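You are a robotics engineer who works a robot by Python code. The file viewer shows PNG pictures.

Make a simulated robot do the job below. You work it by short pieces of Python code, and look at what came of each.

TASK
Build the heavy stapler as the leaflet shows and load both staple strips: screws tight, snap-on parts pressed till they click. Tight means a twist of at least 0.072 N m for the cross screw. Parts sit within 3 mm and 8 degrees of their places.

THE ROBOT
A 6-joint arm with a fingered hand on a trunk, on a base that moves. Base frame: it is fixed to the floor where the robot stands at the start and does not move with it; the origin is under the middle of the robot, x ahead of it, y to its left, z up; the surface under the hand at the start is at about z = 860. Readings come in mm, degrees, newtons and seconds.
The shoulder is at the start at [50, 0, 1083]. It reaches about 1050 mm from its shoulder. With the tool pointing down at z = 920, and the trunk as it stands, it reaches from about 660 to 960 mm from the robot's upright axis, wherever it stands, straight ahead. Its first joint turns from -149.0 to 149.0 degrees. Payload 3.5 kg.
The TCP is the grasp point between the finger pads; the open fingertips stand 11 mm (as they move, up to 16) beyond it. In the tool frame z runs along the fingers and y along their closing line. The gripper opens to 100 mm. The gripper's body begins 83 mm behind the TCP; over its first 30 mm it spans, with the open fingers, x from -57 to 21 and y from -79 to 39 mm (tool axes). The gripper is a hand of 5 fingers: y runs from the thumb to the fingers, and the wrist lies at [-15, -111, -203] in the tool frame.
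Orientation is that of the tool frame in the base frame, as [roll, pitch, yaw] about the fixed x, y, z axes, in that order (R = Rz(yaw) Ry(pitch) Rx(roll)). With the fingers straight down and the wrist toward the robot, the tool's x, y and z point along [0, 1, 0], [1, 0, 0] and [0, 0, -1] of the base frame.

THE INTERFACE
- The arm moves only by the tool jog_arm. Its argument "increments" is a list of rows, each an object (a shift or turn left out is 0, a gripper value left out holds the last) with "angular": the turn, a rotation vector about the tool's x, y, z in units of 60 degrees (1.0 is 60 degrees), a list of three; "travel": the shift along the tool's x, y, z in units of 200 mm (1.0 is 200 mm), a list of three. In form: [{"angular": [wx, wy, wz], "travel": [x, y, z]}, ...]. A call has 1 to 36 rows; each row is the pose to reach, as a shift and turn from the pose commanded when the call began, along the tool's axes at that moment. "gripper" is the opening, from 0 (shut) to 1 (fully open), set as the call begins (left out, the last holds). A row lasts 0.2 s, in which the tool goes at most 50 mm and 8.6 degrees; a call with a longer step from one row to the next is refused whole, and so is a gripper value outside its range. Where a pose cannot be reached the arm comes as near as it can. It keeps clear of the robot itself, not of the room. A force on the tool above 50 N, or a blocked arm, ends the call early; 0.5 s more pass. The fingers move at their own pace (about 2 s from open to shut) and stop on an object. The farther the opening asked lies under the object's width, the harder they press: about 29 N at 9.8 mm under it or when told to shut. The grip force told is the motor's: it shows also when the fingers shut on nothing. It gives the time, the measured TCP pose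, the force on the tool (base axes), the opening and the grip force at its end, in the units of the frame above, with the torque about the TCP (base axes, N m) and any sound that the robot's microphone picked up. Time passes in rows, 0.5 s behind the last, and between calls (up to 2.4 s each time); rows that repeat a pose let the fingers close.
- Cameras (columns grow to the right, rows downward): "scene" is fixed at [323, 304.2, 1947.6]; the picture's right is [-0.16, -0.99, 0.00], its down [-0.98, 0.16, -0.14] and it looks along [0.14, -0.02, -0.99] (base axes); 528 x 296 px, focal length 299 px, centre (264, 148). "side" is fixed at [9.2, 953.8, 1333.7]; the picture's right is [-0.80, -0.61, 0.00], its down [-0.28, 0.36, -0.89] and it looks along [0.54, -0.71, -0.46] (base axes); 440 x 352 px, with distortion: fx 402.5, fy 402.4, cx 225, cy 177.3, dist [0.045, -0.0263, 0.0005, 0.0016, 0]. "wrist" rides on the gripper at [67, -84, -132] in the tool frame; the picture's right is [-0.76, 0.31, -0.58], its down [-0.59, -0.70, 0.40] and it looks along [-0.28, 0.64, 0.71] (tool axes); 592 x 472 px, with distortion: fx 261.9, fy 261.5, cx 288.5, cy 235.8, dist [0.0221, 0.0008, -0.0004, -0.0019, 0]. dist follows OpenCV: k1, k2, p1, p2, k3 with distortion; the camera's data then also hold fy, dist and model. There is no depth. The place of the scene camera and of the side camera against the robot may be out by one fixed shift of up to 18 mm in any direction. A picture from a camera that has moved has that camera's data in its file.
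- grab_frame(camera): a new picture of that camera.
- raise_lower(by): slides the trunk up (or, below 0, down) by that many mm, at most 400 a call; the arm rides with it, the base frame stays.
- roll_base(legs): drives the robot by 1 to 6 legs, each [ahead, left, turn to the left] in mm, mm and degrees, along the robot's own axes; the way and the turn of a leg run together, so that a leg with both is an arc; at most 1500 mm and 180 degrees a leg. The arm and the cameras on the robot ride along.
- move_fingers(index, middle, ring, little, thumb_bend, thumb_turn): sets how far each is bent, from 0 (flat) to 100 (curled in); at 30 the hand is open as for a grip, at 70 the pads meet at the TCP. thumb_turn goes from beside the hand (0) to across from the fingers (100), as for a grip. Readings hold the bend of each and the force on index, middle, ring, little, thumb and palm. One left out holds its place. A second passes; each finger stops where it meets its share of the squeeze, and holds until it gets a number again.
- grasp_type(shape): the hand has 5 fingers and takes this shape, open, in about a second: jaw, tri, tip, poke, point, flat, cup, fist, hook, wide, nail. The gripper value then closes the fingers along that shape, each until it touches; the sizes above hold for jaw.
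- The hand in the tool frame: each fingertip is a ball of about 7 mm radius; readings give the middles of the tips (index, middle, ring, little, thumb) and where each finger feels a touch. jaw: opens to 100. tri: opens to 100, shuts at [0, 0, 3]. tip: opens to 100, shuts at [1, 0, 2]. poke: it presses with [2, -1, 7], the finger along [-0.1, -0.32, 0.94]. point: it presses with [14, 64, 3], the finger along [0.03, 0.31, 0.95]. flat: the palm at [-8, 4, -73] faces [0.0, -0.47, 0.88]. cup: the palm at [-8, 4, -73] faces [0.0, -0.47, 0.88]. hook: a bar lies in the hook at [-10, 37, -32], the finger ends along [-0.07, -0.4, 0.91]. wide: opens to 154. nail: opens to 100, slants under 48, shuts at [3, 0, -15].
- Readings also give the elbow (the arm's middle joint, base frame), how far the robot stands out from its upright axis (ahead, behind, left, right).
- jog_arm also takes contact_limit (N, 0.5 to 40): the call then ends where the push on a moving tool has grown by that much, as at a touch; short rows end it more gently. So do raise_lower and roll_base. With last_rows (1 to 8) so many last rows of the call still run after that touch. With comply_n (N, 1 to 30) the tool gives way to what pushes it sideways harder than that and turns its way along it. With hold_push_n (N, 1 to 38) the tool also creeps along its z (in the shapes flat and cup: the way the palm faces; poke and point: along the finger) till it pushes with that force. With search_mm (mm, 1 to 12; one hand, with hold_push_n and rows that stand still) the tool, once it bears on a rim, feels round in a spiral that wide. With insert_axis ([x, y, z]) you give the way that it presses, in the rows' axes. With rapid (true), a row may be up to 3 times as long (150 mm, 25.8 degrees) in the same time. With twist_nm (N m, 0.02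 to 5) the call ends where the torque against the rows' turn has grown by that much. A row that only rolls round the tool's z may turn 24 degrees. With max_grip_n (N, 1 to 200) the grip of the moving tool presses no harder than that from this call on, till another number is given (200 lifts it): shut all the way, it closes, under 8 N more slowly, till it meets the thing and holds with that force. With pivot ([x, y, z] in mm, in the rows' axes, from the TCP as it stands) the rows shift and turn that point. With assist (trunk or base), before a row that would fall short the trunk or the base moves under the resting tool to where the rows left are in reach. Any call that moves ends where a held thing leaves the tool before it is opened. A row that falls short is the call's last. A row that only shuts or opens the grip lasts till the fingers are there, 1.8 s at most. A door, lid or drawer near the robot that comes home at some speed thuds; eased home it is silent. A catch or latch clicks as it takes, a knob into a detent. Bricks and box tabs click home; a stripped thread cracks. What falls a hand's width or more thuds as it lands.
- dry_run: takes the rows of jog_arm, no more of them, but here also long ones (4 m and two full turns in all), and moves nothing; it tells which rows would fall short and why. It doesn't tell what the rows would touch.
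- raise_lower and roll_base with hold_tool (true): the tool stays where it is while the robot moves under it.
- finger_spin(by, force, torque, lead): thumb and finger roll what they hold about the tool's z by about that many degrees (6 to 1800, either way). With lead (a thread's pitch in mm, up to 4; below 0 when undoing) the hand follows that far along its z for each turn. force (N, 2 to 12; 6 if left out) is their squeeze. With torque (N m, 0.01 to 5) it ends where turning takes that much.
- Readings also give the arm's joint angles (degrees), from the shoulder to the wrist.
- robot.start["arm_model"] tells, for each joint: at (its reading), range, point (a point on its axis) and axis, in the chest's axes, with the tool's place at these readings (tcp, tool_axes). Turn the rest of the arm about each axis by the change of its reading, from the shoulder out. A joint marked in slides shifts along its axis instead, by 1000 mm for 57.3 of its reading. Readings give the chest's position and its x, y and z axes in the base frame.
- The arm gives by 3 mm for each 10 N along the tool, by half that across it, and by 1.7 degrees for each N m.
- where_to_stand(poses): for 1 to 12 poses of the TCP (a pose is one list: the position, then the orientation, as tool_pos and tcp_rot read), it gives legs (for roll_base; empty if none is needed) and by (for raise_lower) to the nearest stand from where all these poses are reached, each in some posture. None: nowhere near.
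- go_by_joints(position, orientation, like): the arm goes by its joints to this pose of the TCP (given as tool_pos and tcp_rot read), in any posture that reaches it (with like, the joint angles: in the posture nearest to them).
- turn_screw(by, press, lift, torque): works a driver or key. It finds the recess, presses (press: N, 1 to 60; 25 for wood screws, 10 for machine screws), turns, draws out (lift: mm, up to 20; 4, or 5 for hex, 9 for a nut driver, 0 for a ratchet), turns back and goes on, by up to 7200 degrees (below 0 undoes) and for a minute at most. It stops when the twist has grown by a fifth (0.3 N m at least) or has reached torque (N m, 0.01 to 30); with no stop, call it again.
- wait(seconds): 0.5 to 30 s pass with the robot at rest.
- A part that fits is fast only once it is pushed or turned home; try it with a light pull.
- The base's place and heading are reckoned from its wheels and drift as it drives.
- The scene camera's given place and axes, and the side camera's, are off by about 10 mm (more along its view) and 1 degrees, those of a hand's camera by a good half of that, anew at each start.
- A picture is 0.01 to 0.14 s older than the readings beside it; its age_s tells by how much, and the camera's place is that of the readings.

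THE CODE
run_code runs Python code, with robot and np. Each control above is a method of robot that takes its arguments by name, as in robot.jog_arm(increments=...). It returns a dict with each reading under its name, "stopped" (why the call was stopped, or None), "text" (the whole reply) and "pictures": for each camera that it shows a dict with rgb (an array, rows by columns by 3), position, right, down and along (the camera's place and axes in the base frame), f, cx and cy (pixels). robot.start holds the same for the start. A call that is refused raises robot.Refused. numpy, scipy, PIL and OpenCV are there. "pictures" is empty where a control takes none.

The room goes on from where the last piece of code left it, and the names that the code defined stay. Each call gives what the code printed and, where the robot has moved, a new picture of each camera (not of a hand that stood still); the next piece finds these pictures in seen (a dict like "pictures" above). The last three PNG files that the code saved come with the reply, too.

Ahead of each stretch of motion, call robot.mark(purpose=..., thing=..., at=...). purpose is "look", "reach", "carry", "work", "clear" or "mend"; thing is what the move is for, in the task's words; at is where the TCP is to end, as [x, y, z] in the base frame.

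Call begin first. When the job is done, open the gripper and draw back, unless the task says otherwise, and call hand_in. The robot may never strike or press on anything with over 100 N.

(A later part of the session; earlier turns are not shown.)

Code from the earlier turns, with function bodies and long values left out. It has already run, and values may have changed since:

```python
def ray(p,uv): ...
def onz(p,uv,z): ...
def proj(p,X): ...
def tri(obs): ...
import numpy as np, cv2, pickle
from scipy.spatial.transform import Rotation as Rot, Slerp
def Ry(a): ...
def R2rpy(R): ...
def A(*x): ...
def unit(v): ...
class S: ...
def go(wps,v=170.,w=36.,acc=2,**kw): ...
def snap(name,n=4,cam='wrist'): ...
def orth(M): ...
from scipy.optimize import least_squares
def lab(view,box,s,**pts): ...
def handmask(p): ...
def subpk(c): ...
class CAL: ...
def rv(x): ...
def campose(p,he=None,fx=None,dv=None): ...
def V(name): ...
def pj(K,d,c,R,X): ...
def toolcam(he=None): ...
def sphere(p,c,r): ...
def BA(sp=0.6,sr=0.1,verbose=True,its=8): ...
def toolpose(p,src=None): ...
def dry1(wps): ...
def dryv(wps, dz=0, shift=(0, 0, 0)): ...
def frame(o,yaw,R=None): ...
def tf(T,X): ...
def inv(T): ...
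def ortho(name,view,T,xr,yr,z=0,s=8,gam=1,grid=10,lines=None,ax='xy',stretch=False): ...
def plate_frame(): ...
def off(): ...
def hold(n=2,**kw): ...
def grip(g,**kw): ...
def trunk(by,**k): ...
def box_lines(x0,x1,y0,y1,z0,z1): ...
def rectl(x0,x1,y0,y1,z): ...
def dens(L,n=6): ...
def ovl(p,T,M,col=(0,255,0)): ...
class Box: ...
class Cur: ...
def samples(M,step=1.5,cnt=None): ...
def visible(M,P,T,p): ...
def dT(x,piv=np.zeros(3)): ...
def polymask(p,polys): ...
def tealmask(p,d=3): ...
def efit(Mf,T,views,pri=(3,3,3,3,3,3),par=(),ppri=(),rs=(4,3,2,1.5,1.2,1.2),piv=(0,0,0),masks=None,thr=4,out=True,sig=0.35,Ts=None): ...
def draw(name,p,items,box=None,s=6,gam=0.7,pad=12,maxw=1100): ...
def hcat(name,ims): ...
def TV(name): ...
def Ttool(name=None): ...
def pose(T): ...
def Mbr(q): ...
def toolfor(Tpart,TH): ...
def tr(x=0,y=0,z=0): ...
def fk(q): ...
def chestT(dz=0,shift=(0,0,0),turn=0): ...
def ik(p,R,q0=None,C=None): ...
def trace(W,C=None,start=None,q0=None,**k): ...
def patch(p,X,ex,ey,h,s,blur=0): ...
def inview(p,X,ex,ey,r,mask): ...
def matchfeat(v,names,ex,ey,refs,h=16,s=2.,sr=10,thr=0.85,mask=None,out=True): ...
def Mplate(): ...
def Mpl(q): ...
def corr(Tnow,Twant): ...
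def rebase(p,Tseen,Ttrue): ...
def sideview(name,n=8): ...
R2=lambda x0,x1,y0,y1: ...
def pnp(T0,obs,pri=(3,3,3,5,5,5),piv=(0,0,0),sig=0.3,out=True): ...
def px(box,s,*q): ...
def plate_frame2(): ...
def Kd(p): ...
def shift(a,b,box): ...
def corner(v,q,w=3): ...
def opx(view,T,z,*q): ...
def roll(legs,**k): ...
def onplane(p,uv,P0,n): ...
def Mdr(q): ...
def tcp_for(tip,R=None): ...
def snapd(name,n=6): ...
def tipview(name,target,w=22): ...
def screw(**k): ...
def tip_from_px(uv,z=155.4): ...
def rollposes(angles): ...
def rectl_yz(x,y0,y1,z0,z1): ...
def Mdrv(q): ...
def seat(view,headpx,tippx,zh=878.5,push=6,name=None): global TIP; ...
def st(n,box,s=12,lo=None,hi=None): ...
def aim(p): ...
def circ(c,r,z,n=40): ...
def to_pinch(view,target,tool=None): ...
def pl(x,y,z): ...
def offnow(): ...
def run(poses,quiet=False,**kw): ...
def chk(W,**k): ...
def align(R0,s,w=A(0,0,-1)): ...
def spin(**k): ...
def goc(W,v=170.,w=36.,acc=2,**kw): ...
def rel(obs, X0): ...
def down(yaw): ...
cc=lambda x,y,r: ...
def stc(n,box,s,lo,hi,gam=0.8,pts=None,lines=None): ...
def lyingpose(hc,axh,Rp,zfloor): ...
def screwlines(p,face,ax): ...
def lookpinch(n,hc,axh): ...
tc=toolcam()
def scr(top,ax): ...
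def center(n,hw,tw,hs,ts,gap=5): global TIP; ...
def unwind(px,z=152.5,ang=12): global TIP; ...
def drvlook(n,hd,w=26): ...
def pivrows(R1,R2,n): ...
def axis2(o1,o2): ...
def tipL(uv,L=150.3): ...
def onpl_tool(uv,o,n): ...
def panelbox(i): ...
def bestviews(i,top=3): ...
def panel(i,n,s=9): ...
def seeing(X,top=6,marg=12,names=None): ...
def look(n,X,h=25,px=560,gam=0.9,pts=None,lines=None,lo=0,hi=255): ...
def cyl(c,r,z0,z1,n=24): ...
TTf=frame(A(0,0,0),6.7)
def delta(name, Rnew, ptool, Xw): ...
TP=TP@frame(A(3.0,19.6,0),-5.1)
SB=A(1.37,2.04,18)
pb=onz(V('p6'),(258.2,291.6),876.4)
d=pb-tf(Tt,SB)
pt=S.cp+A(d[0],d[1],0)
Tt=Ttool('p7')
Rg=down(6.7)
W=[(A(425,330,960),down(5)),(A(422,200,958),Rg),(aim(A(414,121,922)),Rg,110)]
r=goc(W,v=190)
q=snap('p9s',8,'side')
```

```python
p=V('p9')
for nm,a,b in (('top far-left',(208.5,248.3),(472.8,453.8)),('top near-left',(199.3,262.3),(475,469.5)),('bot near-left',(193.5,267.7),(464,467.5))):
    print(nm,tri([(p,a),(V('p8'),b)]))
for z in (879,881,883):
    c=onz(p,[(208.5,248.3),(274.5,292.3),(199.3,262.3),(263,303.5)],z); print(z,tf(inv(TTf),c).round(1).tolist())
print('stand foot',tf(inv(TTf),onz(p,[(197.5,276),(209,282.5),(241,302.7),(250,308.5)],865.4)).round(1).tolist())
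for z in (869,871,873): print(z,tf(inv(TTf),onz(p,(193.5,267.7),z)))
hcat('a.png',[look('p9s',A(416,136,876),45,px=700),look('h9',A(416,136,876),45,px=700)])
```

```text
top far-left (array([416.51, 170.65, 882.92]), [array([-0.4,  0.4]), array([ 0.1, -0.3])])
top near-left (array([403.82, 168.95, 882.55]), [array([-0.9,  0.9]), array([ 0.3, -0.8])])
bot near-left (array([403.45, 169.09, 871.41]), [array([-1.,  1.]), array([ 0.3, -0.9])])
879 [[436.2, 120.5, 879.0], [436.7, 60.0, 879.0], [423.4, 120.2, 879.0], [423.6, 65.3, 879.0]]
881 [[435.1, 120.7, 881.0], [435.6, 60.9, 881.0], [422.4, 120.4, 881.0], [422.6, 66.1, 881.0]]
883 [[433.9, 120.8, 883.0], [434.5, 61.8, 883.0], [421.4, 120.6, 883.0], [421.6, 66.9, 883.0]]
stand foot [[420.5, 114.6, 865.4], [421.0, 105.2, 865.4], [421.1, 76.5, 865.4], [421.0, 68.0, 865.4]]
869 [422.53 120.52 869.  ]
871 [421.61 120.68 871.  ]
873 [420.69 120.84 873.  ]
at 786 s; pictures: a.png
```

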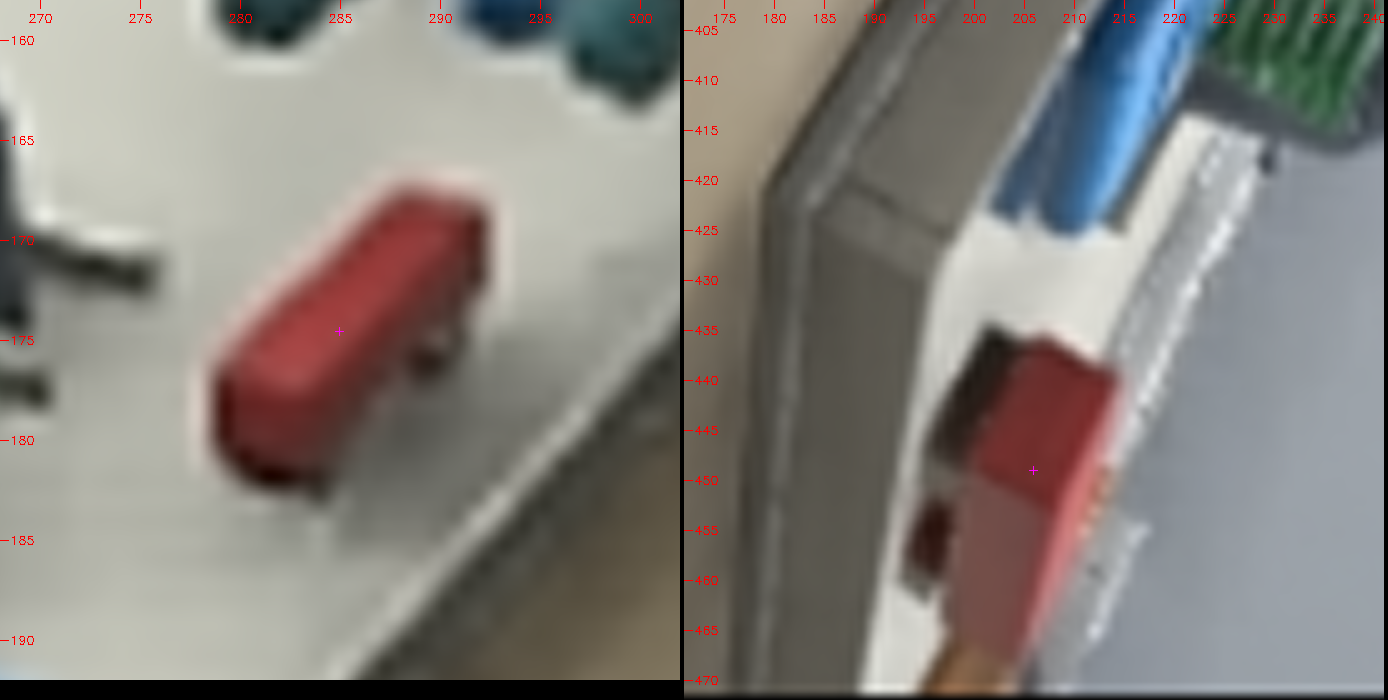

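```python
print(tf(inv(TTf),onz(p,[(166,291.5),(215,319.5),(283,360)],873.5)).round(1))
print(tf(inv(TTf),onz(p,[(266,260),(274,241)],869)).round(1), tf(inv(TTf),onz(p,[(246,239)],866)).round(1))
print(tf(inv(TTf),Ttool('p9')[:3,3]))
```

```text
[[397.6 126.3 873.5]
 [398.1  90.2 873.5]
 [398.   31.  873.5]]
[[463.6  74.4 869. ]
 [485.7  75.3 869. ]] [471.3  97.9 866. ]
[424.32  72.69 918.85]
at 786 s; pictures: none, as the robot has not moved
```

```python
Rb_=down(7.1)@Ry(-1.5); HB=A(0,-0.3,3.6)
pt=delta('p9',Rb_,HB,tf(TTf,A(427.9,74.4,877.3)))
r=go([(pt+A(0,0,14),Rb_,70),(pt,None,30)],acc=1)
snapd('p10',4)
def boxl(T,x,y,z):
    P=lambda a,b,c:tf(T,A(a,b,c))
    return [[P(x[0],y[0],c),P(x[1],y[0],c),P(x[1],y[1],c),P(x[0],y[1],c),P(x[0],y[0],c)] for c in z]+[[P(a,b,z[0]),P(a,b,z[1])] for a in x for b in y]
TBAR=frame(tf(TTf,A(427.9,91.2,871.5)),7.1)
hcat('a.png',[look('p10',A(415,133,878),42,px=900,lines=boxl(TBAR,(-6.5,6.5),(-29.5,29.5),(0,11.2)))]); print(tf(inv(Ttool('p10')),tf(TTf,A(427.9,74.4,877.3))))
```

```text
t 787.8 pos [415.3, 124.4, 879.5] rot [-180.0, 1.2, 97.0] F [-0.3, -0.1, 0.0] T [-0.02, -0.03, -0.02] w 27.3 gf 0.1 stop None
    joints allow a turn about the tool's z of: [160.0, -140.0]
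    meas-cmd [ 2.15  3.37 -6.55] [ 0.3   0.04 -0.1 ] q [11.4, 78.6, 0.0, 1.6, 14.5, -43.9, -26.0] chest z 1182.1
[-0.53 -0.26  2.18]
at 788 s; pictures: scene, wrist, side, a.png
```

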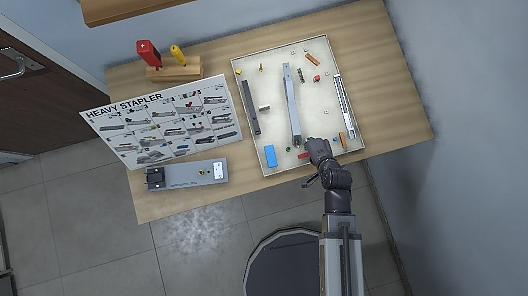

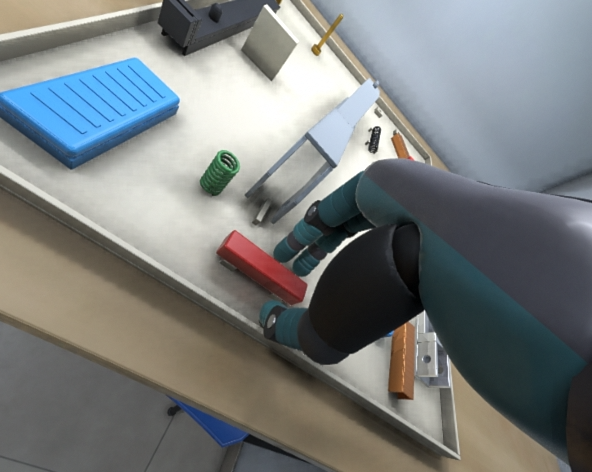

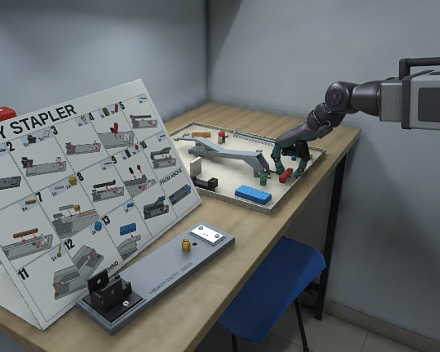

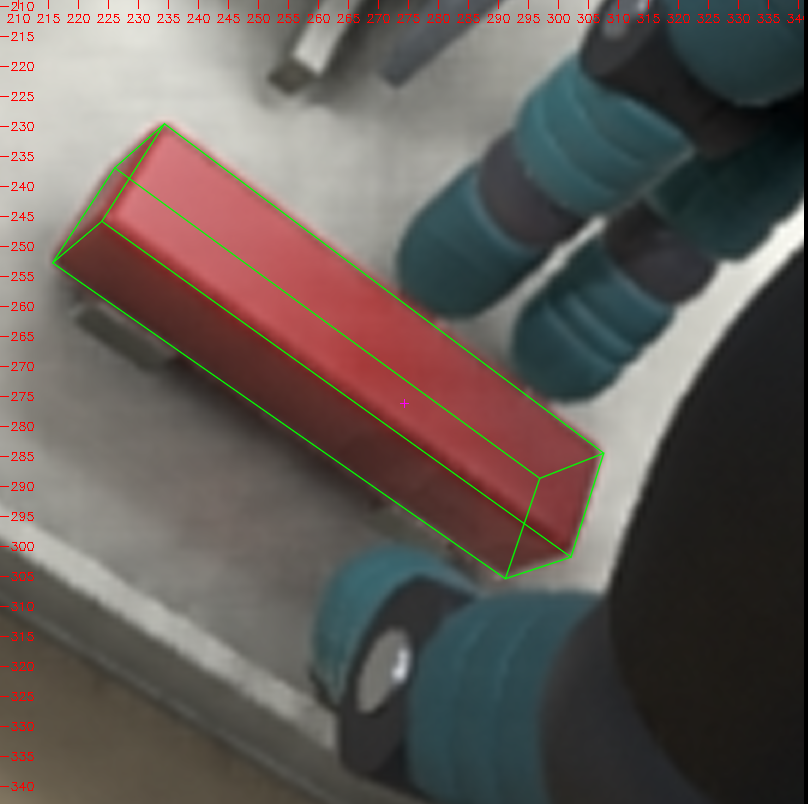

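```python
r=run([(S.cp+A(0,0,2.2),S.cR)]*5,gripper=0,max_grip_n=12); print(r['fingertips'],r['finger forces'])
snapd('p11',3)
robot.mark(purpose='carry',thing='red paper stop bar',at=[390,494,884])
r=go([(S.cp+A(0,0,12),None,30),(S.cp+A(3,10,62),None,90)],acc=1); print(r['fingertips'],r['finger forces'])
snapd('p12',6)
THB=inv(Ttool('p11'))@TBAR; print(THB.round(3))
hcat('a.png',[look('p11',A(415,133,878),42,px=750,lines=boxl(TBAR,(-6.5,6.5),(-29.5,29.5),(0,11.2))),look('p12',tf(Ttool('p12')@THB,A(0,-5,6)),42,px=750,lines=boxl(Ttool('p12')@THB,(-6.5,6.5),(-29.5,29.5),(0,11.2)))])
```

```text
t 789.3 pos [414.2, 123.3, 882.1] rot [-180.0, 1.2, 97.0] F [-0.5, 0.0, -0.2] T [-0.01, 0.04, -0.01] w 13.0 gf 12.0 stop None
    mean force: [-0.33, 0.0, 0.08] | touch: [[9.4, 8.6, 3.1], [-7.7, 6.2, 3.4], -, -, [-0.2, -6.2, 2.4]] | joints allow a turn about the tool's z of: [160.0, -140.0]
    meas-cmd [ 1.05  2.27 -6.15] [ 0.3   0.04 -0.1 ] q [11.3, 78.9, 0.0, 1.6, 14.4, -44.1, -25.9] chest z 1182.1
[[8.8, 12.7, 2.8], [-8.1, 12.1, 3.5], [-23.6, -19.0, -44.2], [-31.7, -16.8, -52.8], [1.2, -11.6, 2.4]] [4.3, 5.9, 0.0, 0.0, 10.2, 0.1]
t 791.0 pos [418.1, 133.4, 943.9] rot [-180.0, 1.2, 97.0] F [0.0, 0.6, -1.0] T [0.03, 0.0, 0.03] w 12.2 gf 11.8 stop None
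    touch: [[9.2, 7.9, 3.3], [-9.2, 5.9, 3.8], -, -, [0.4, -7.8, 2.6]] | joints allow a turn about the tool's z of: [140.0, -120.0]
    meas-cmd [ 1.95  2.37 -6.35] [ 0.3   0.04 -0.1 ] q [10.1, 85.9, 0.0, 1.2, 12.0, -50.7, -22.1] chest z 1182.1
[[8.2, 12.1, 2.3], [-9.2, 11.2, 4.1], [-23.3, -19.2, -54.8], [-31.7, -17.5, -62.7], [-0.1, -11.4, 2.0]] [4.5, 6.3, 0.1, 0.0, 11.0, 0.1]
[[ 0.    1.   -0.02 17.17]
 [ 1.   -0.   -0.    0.76]
 [-0.   -0.02 -1.   10.17]
 [ 0.    0.    0.    1.  ]]
at 791 s; pictures: scene, wrist, side, a.png
```

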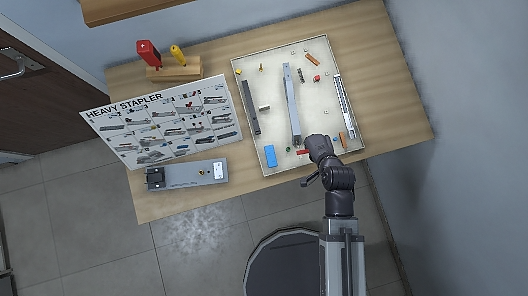

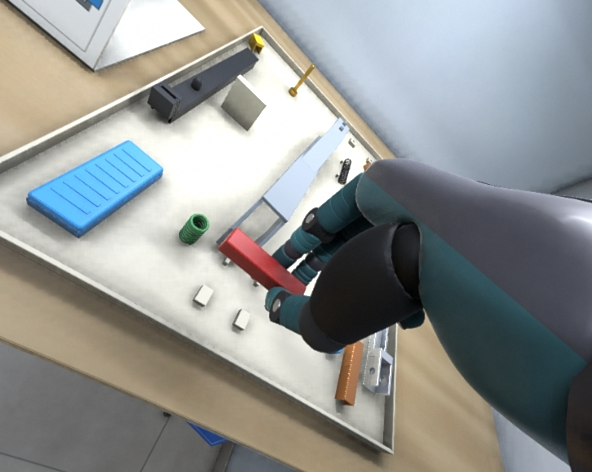

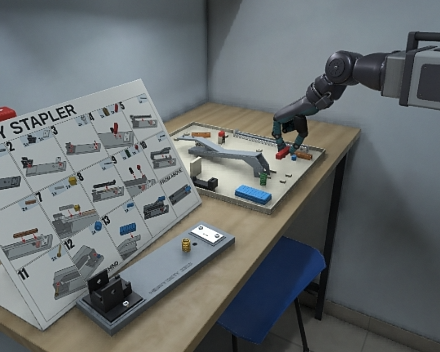

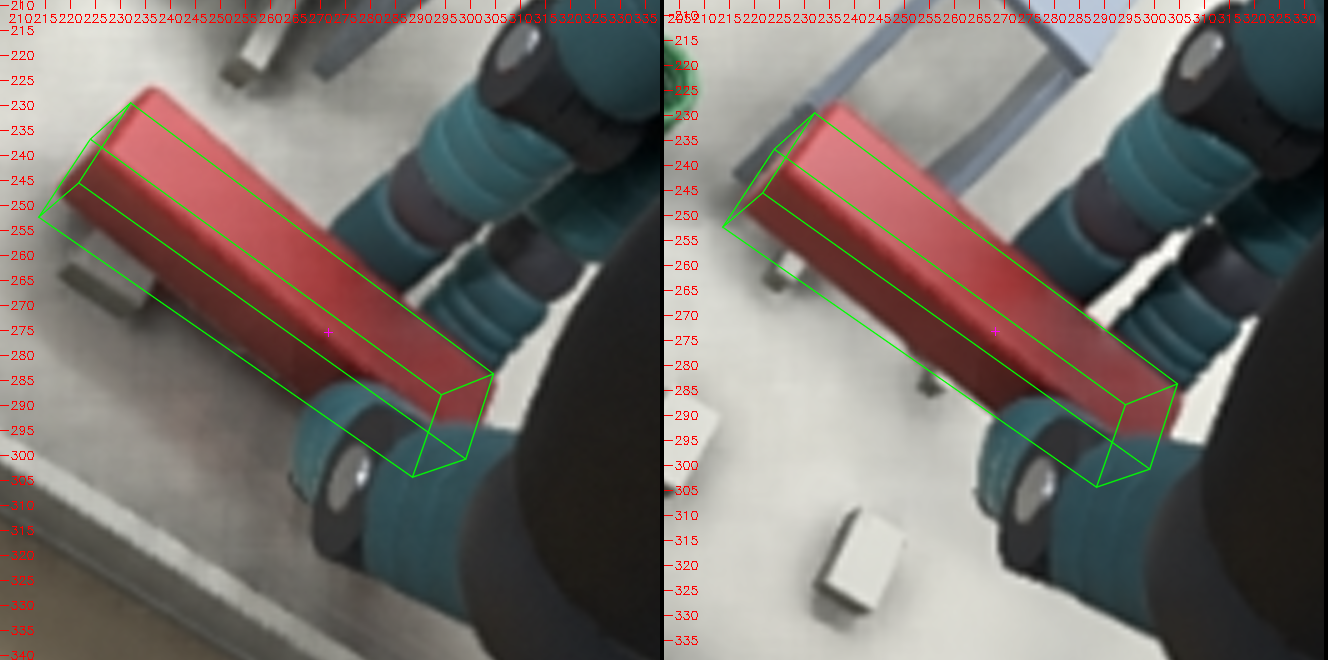

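```python
def fitpose(T0,obs,st=3.,sr=5.,lines=(),spx=0.6):
    st=np.ones(3)*st; sr=np.ones(3)*sr
    def Tq(q): return T0@frame(q[:3],0,Rot.from_rotvec(np.radians(q[3:])).as_matrix())
    def f(q):
        T=Tq(q); e=[(proj(v,tf(T,np.array(X,float)))-np.array(u))/spx for v,X,u in obs]
        for v,Xa,Xb,us in lines:
            a=unit(tf(T,np.array(Xa,float))-v['position']); b=unit(tf(T,np.array(Xb,float))-v['position']); n=unit(np.cross(a,b))
            e.append(ray(v,us)@n*v['f']/spx)
        return np.r_[np.concatenate(e),q[:3]/st,q[3:]/sr]
    s=least_squares(f,np.zeros(6)); cov=np.linalg.inv(s.jac.T@s.jac)
    print('fit dq',s.x.round(2),'sd',np.sqrt(np.diag(cov)).round(2),'res',(s.fun[:-6]*spx).round(1)); return Tq(s.x)
def pose6(T): return np.r_[T[:3,3],Rot.from_matrix(T[:3,:3]).as_euler('xyz',degrees=True)].round(2)
hcat('a.png',[stc('p12',(210,220,312,305),12,0,255,gam=0.8)])
THB=fitpose(THB,[(tc,(6.5,29.5,11.2),(236,226.3)),(tc,(-6.5,29.5,11.2),(225.7,242.3)),(tc,(-6.5,29.5,0),(218.3,249)),(tc,(6.5,-29.5,11.2),(306.5,287))],st=(1.5,1,0.7),sr=(3,4,8))
print(THB.round(3))
```

```text
fit dq [ 0.91 -1.14  0.5  -0.39 -0.62 -4.61] sd [0.54 0.31 0.6  1.16 2.15 0.81] res [ 0.9  1.  -0.3 -0.4 -0.8 -0.2 -0.2 -0.4]
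[[-0.08  1.   -0.01 16.03]
 [ 1.    0.08 -0.01  1.67]
 [-0.01 -0.01 -1.    9.69]
 [ 0.    0.    0.    1.  ]]
at 791 s; pictures: a.png
```

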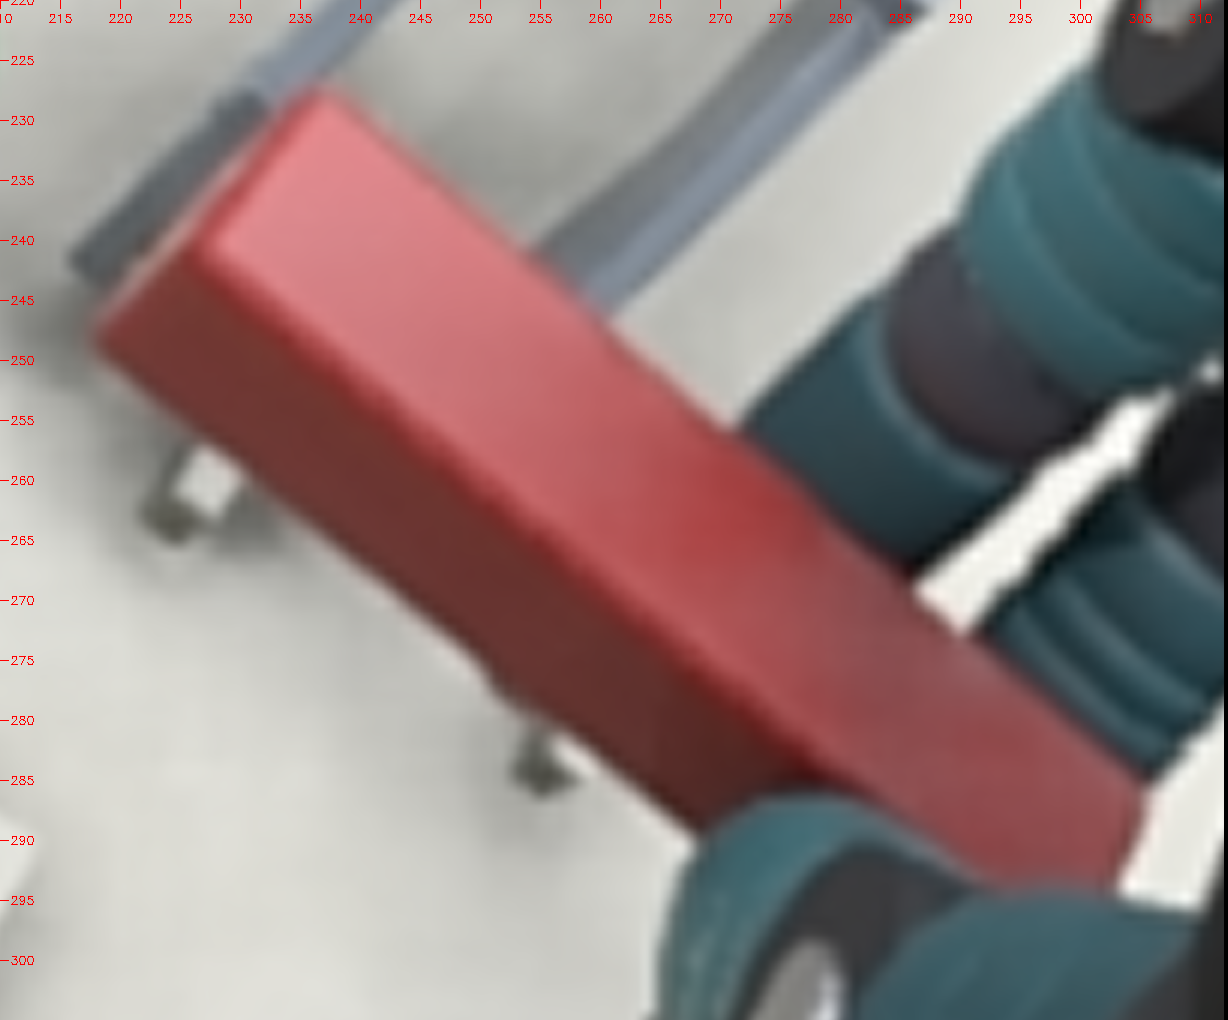

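```python
THB=fitpose(THB,[(tc,(6.5,29.5,11.2),(236.8,226.6)),(tc,(-6.5,29.5,11.2),(226.3,241.3)),(tc,(-6.5,29.5,0),(217.2,248.8)),(tc,(6.5,-29.5,11.2),(306.3,286))],st=(1.5,1,0.7),sr=(3,4,8))
TP=TP@frame(A(-2.4,0.5,0),0)
pB,RB_=toolfor(TP@frame(A(181.7,0,27),0),THB); print(pB,R2rpy(RB_)); OFF=A(2.5,2.5,-3)
W=[(A(425,230,958),down(-20)),(A(400,420,945),down(-72)),(aim(pB+A(0,-6,12)),RB_),(aim(pB),RB_,60)]
trace(W,q0=np.array(S.last['joint angles']),w=42)
r=goc(W,v=170,w=42); print(r['fingertips'],r['finger forces'])
snapd('p13',8); q=snap('p13s',8,'side'); q['fixed']='side'
hcat('a.png',[look('p13',pl(181.7,0,15),55,px=1100,pts=[pl(181.7,0,0),pl(159,0,19.5)],lines=boxl(Ttool('p13')@THB,(-6.5,6.5),(-29.5,29.5),(0,11.2)))])
```

```text
fit dq [-0.11  0.17  0.2   0.43  2.37  0.48] sd [0.54 0.29 0.61 1.14 2.13 0.8 ] res [ 0.1  0.3 -0.3 -0.   0.3 -0.2 -0.1 -0.1]
[391.13 496.21 913.2 ] [178.34   1.38   2.1 ]
n 15 min [ -36.6   84.5    0.     0.6  -37.  -107.2  -18. ] max [  9.1  87.4   0.   12.3   9.5 -49.9 120.7] end [ -36.6   84.5    0.    12.3  -31.8 -107.1  120.7] bad []
t 794.5 pos [390.3, 496.9, 912.9] rot [178.6, 1.4, 2.0] F [0.6, -0.2, -0.5] T [0.03, 0.02, 0.03] w 11.9 gf 12.2 stop None
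    touch: [[9.4, 5.9, 3.0], [-9.3, 6.6, 2.4], -, -, [-1.0, -7.8, 3.0]] | joints allow a turn about the tool's z of: [20.0, -250.0]
    meas-cmd [ 2.87  3.39 -3.3 ] [ 0.26  0.03 -0.1 ] q [-36.5, 84.3, 0.0, 12.6, -31.4, -106.7, 121.0] chest z 1183.4
[[7.9, 12.0, 3.4], [-10.0, 11.0, 3.1], [-23.3, -19.2, -54.8], [-31.7, -17.5, -62.7], [-0.8, -12.7, 3.4]] [4.0, 6.2, 0.0, 0.0, 10.1, 0.1]
at 794 s; pictures: scene, wrist, side, a.png
```

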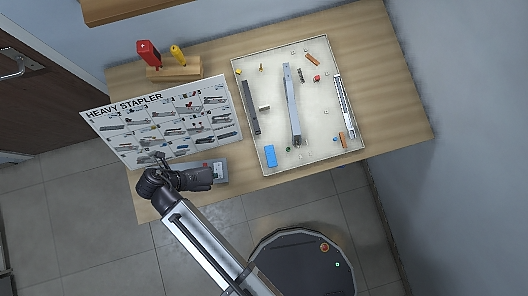

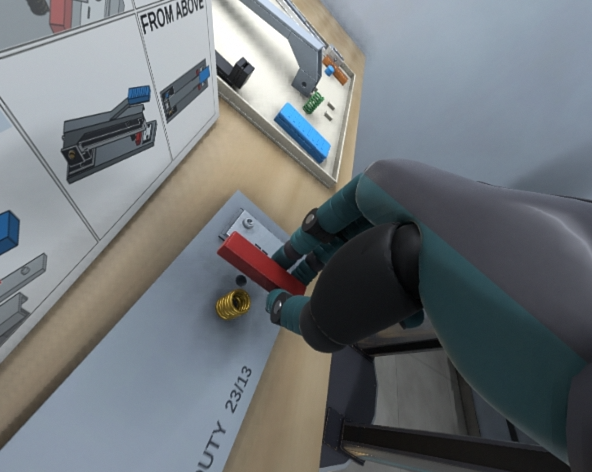

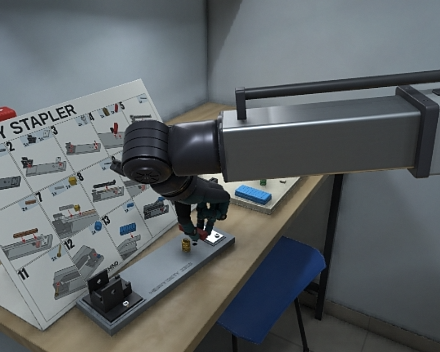

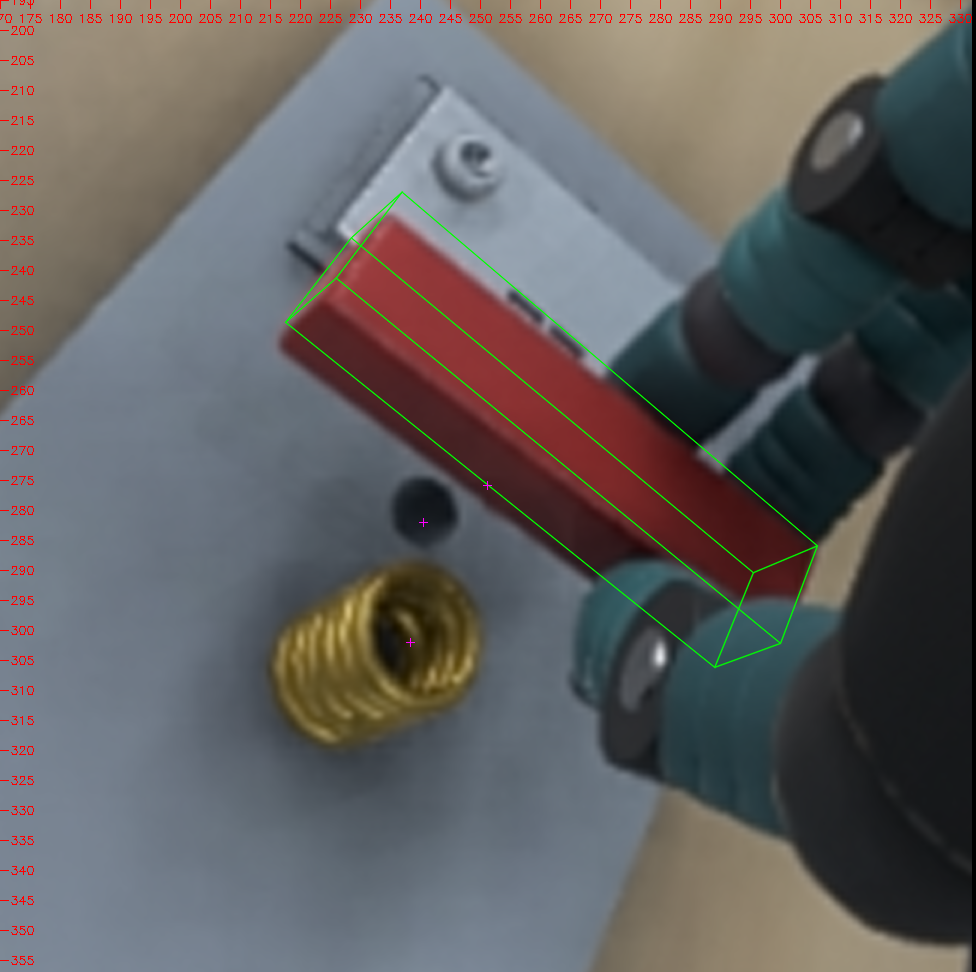

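```python
hcat('a.png',[stc('p13',(210,222,312,322),12,0,200,gam=0.8)])
ortho('b.png','p13',TP,(100,260),(-60,60),z=0,s=6,gam=0.8)
```

```text
at 794 s; pictures: a.png, b.png
```

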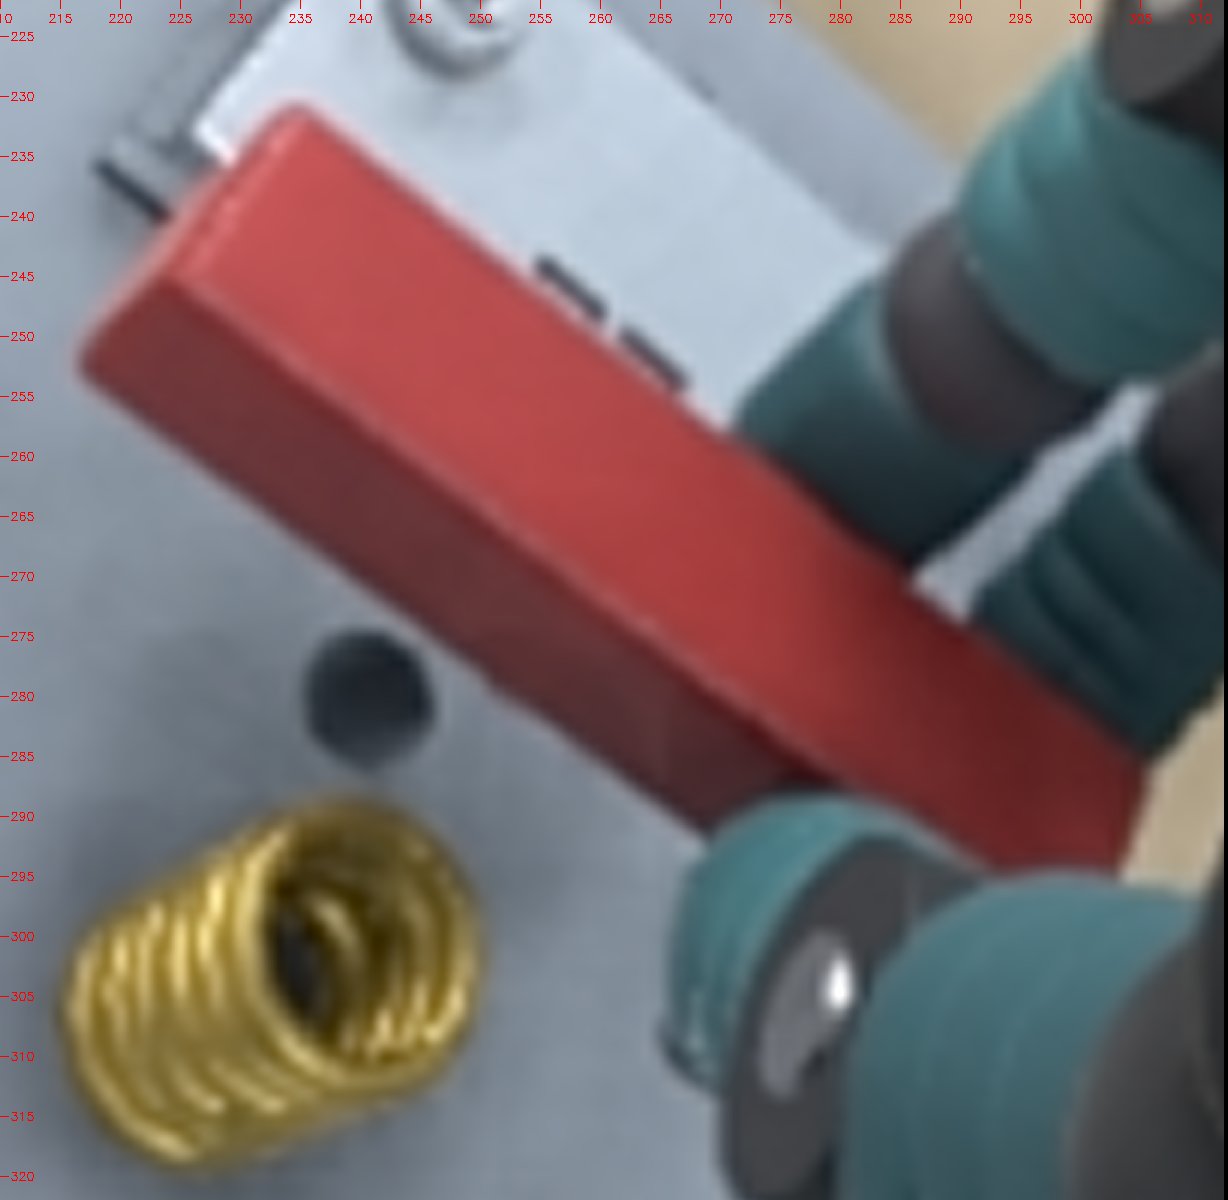

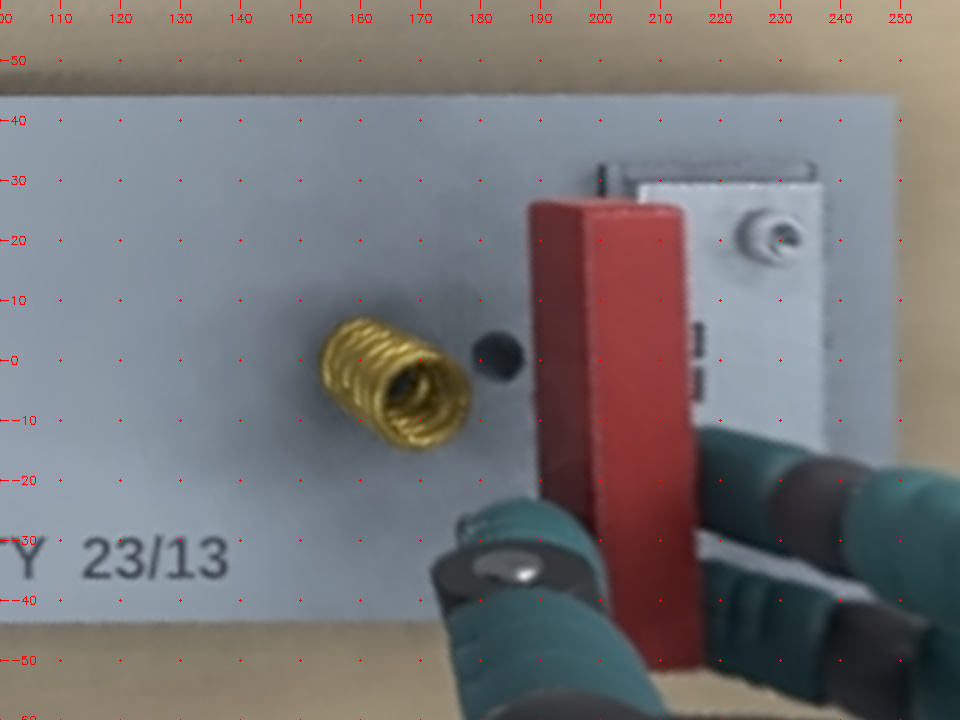

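```python
THB=fitpose(THB,[(tc,(6.5,29.5,11.2),(234.8,229.8)),(tc,(-6.5,29.5,11.2),(223.8,245.3)),(tc,(-6.5,29.5,0),(216,252.8)),(tc,(6.5,-29.5,11.2),(306.2,286.2))],st=(1.5,1,0.7),sr=(3,4,8),lines=[(tc,(-6.5,29.5,0),(-6.5,-29.5,0),[(240,270.2),(268,291.5)])])
def tocmd(name,Twant,TH):
    # commanded pose that puts the held part (TH in the tool) at Twant, as seen from view name
    v=S.views[name]; T=Twant@inv(TH)@inv(Ttool(name))@frame(v['cp'],0,v['cR']); dR=Ttool(name)[:3,:3]@v['cR'].T
    Tw=Twant@inv(TH); return Tw[:3,3]-(Ttool(name)[:3,3]-v['cp']),orth(dR.T@Tw[:3,:3])
h=tf(inv(TP),onz(V('p13'),(240.7,280.1),876.4)); print(h,THB.round(2))
pt,Rt=tocmd('p13',TP@frame(A(h[0],h[1],9),0),THB)
r=go([(pt+A(0,0,8),Rt,30),(pt,None,20)],acc=1); print(r['fingertips'],r['finger forces'])
snapd('p14',8); q=snap('p14s',8,'side'); q['fixed']='side'
hcat('a.png',[stc('p14',(210,222,312,322),10,0,200,gam=0.8,lines=[proj(tc,np.array(l)) for l in boxl(THB,(-6.5,6.5),(-29.5,29.5),(0,11.2))]+[proj(V('p14'),c) for c in cyl(pl(h[0],h[1],0),4.3,876.4,876.4)+cyl(pl(161,0.3,0),7.7,876.4,896)]),look('p14s',pl(182,0,8),35,px=600)])
print(pose6(inv(TP)@Ttool('p14')@THB))
```

```text
fit dq [-1.39 -0.38 -0.14 -0.47 -0.66  2.16] sd [0.49 0.3  0.6  1.12 1.97 0.76] res [-0.1  0.2  0.2  0.  -0.2 -0.3 -0.   0.1 -0.1  0.4]
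[182.98   0.6    0.03] [[-0.03  1.   -0.02 15.93]
 [ 1.    0.03  0.02  0.16]
 [ 0.02 -0.01 -1.    9.6 ]
 [ 0.    0.    0.    1.  ]]
t 796.0 pos [390.6, 493.3, 894.5] rot [179.2, 1.1, 0.1] F [0.3, 0.0, 0.2] T [-0.02, -0.01, 0.0] w 11.9 gf 12.2 stop None
    touch: [[8.8, 7.0, 3.1], [-8.4, 5.9, 2.6], -, -, [-0.7, -7.6, 2.6]] | joints allow a turn about the tool's z of: [20.0, -260.0]
    meas-cmd [ 2.95  3.02 -3.77] [0.57 0.28 0.02] q [-36.0, 82.9, 0.0, 12.6, -30.4, -105.9, 123.1] chest z 1183.4
[[7.9, 12.0, 3.4], [-10.0, 11.0, 3.1], [-23.3, -19.2, -54.8], [-31.7, -17.5, -62.7], [-0.8, -12.7, 3.4]] [3.9, 6.2, 0.0, 0.0, 10.1, 0.0]
[183.29   0.37   8.68  -0.31   0.22   0.17]
at 796 s; pictures: scene, wrist, side, a.png
```

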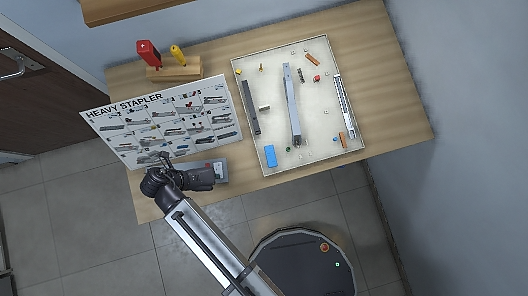

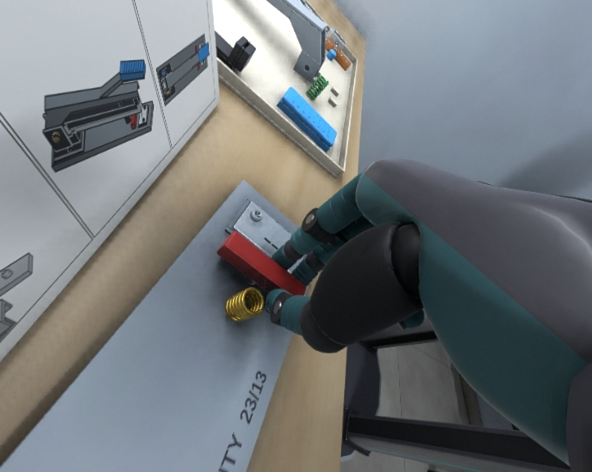

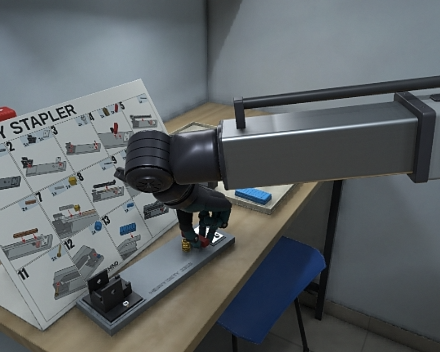

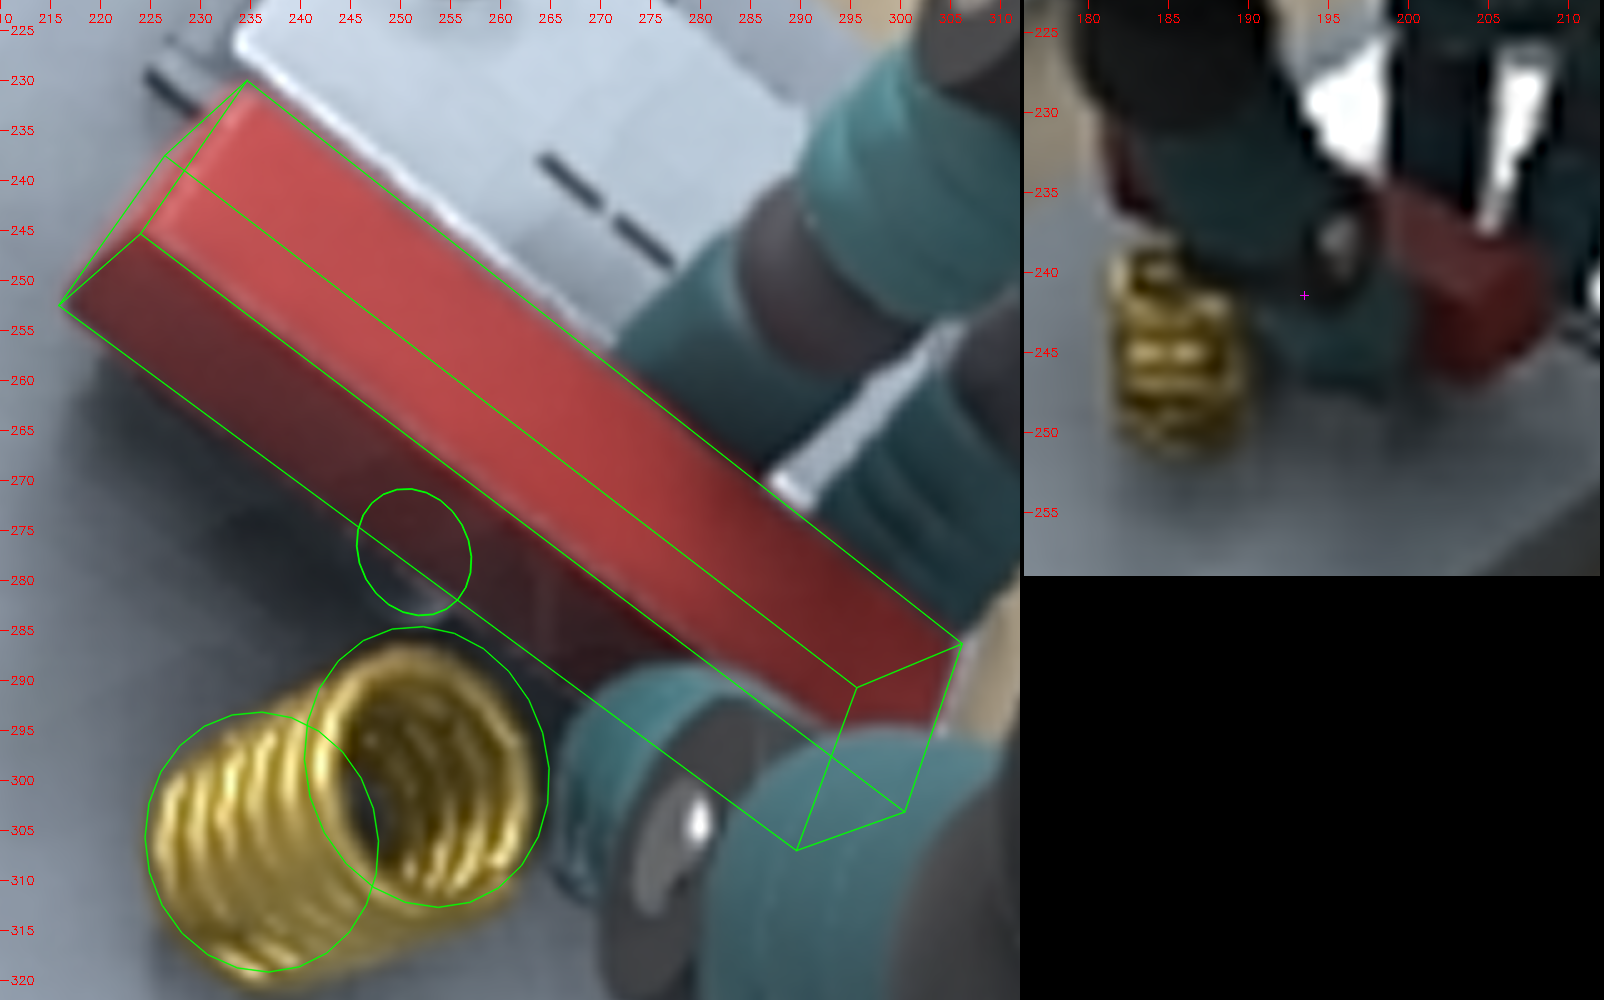

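```python
a=onz(V('p13'),[(254.7,243.3),(267,254.5)],880.4).mean(0); b=onz(V('p14'),[(264,237.5),(277.3,248.7)],880.4).mean(0); print(b-a)
hh=pl(h[0],h[1],0)+(b-a); d=hh-(Ttool('p14')@THB)[:3,3]; print(d)
pt=S.cp+A(d[0],d[1],0)
r=run([(pt,S.cR)]+[(pt+A(0,0,-k),S.cR) for k in np.arange(1.2,13,1.2)],contact_limit=3); print(r['fingertips'],r['finger forces'])
snapd('p15',6)
print(pose6(inv(TP)@Ttool('p15')@THB))
hcat('a.png',[stc('p15',(210,222,312,322),10,0,200,gam=0.8,lines=[proj(tc,np.array(l)) for l in boxl(THB,(-6.5,6.5),(-29.5,29.5),(0,11.2))])])
```

```text
[0.34 0.63 0.  ]
[ 0.59  0.93 -8.68]
t 798.3 pos [390.9, 493.9, 888.3] rot [179.2, 1.1, 0.1] F [-0.7, 0.0, 1.2] T [0.0, 0.01, -0.02] w 11.4 gf 12.3 stop stopped in row 9: the force on the tool changed by as much as was asked; the commanded pose now lies on the row's line, as far along as the tool got
    touch: [[8.9, 6.5, 2.8], [-8.1, 5.2, 3.1], -, -, [-1.3, -7.8, 2.8]] | joints allow a turn about the tool's z of: [20.0, -260.0] | stopped in row 9: the force on the tool changed by as much as was asked; the commanded pose now lies on the row's line, as far along as the tool got
    meas-cmd [ 2.5  2.5 -3. ] [0.57 0.28 0.02] q [-36.0, 82.4, 0.0, 12.8, -30.3, -105.5, 123.4] chest z 1183.4
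[[8.2, 10.5, 2.5], [-10.0, 11.0, 3.1], [-23.3, -19.2, -54.8], [-31.7, -17.5, -62.7], [-0.8, -12.7, 3.4]] [5.0, 5.9, 0.0, 0.0, 10.7, 0.1]
[182.62   0.83   2.13  -0.28   0.23   0.14]
at 798 s; pictures: scene, wrist, side, a.png
```

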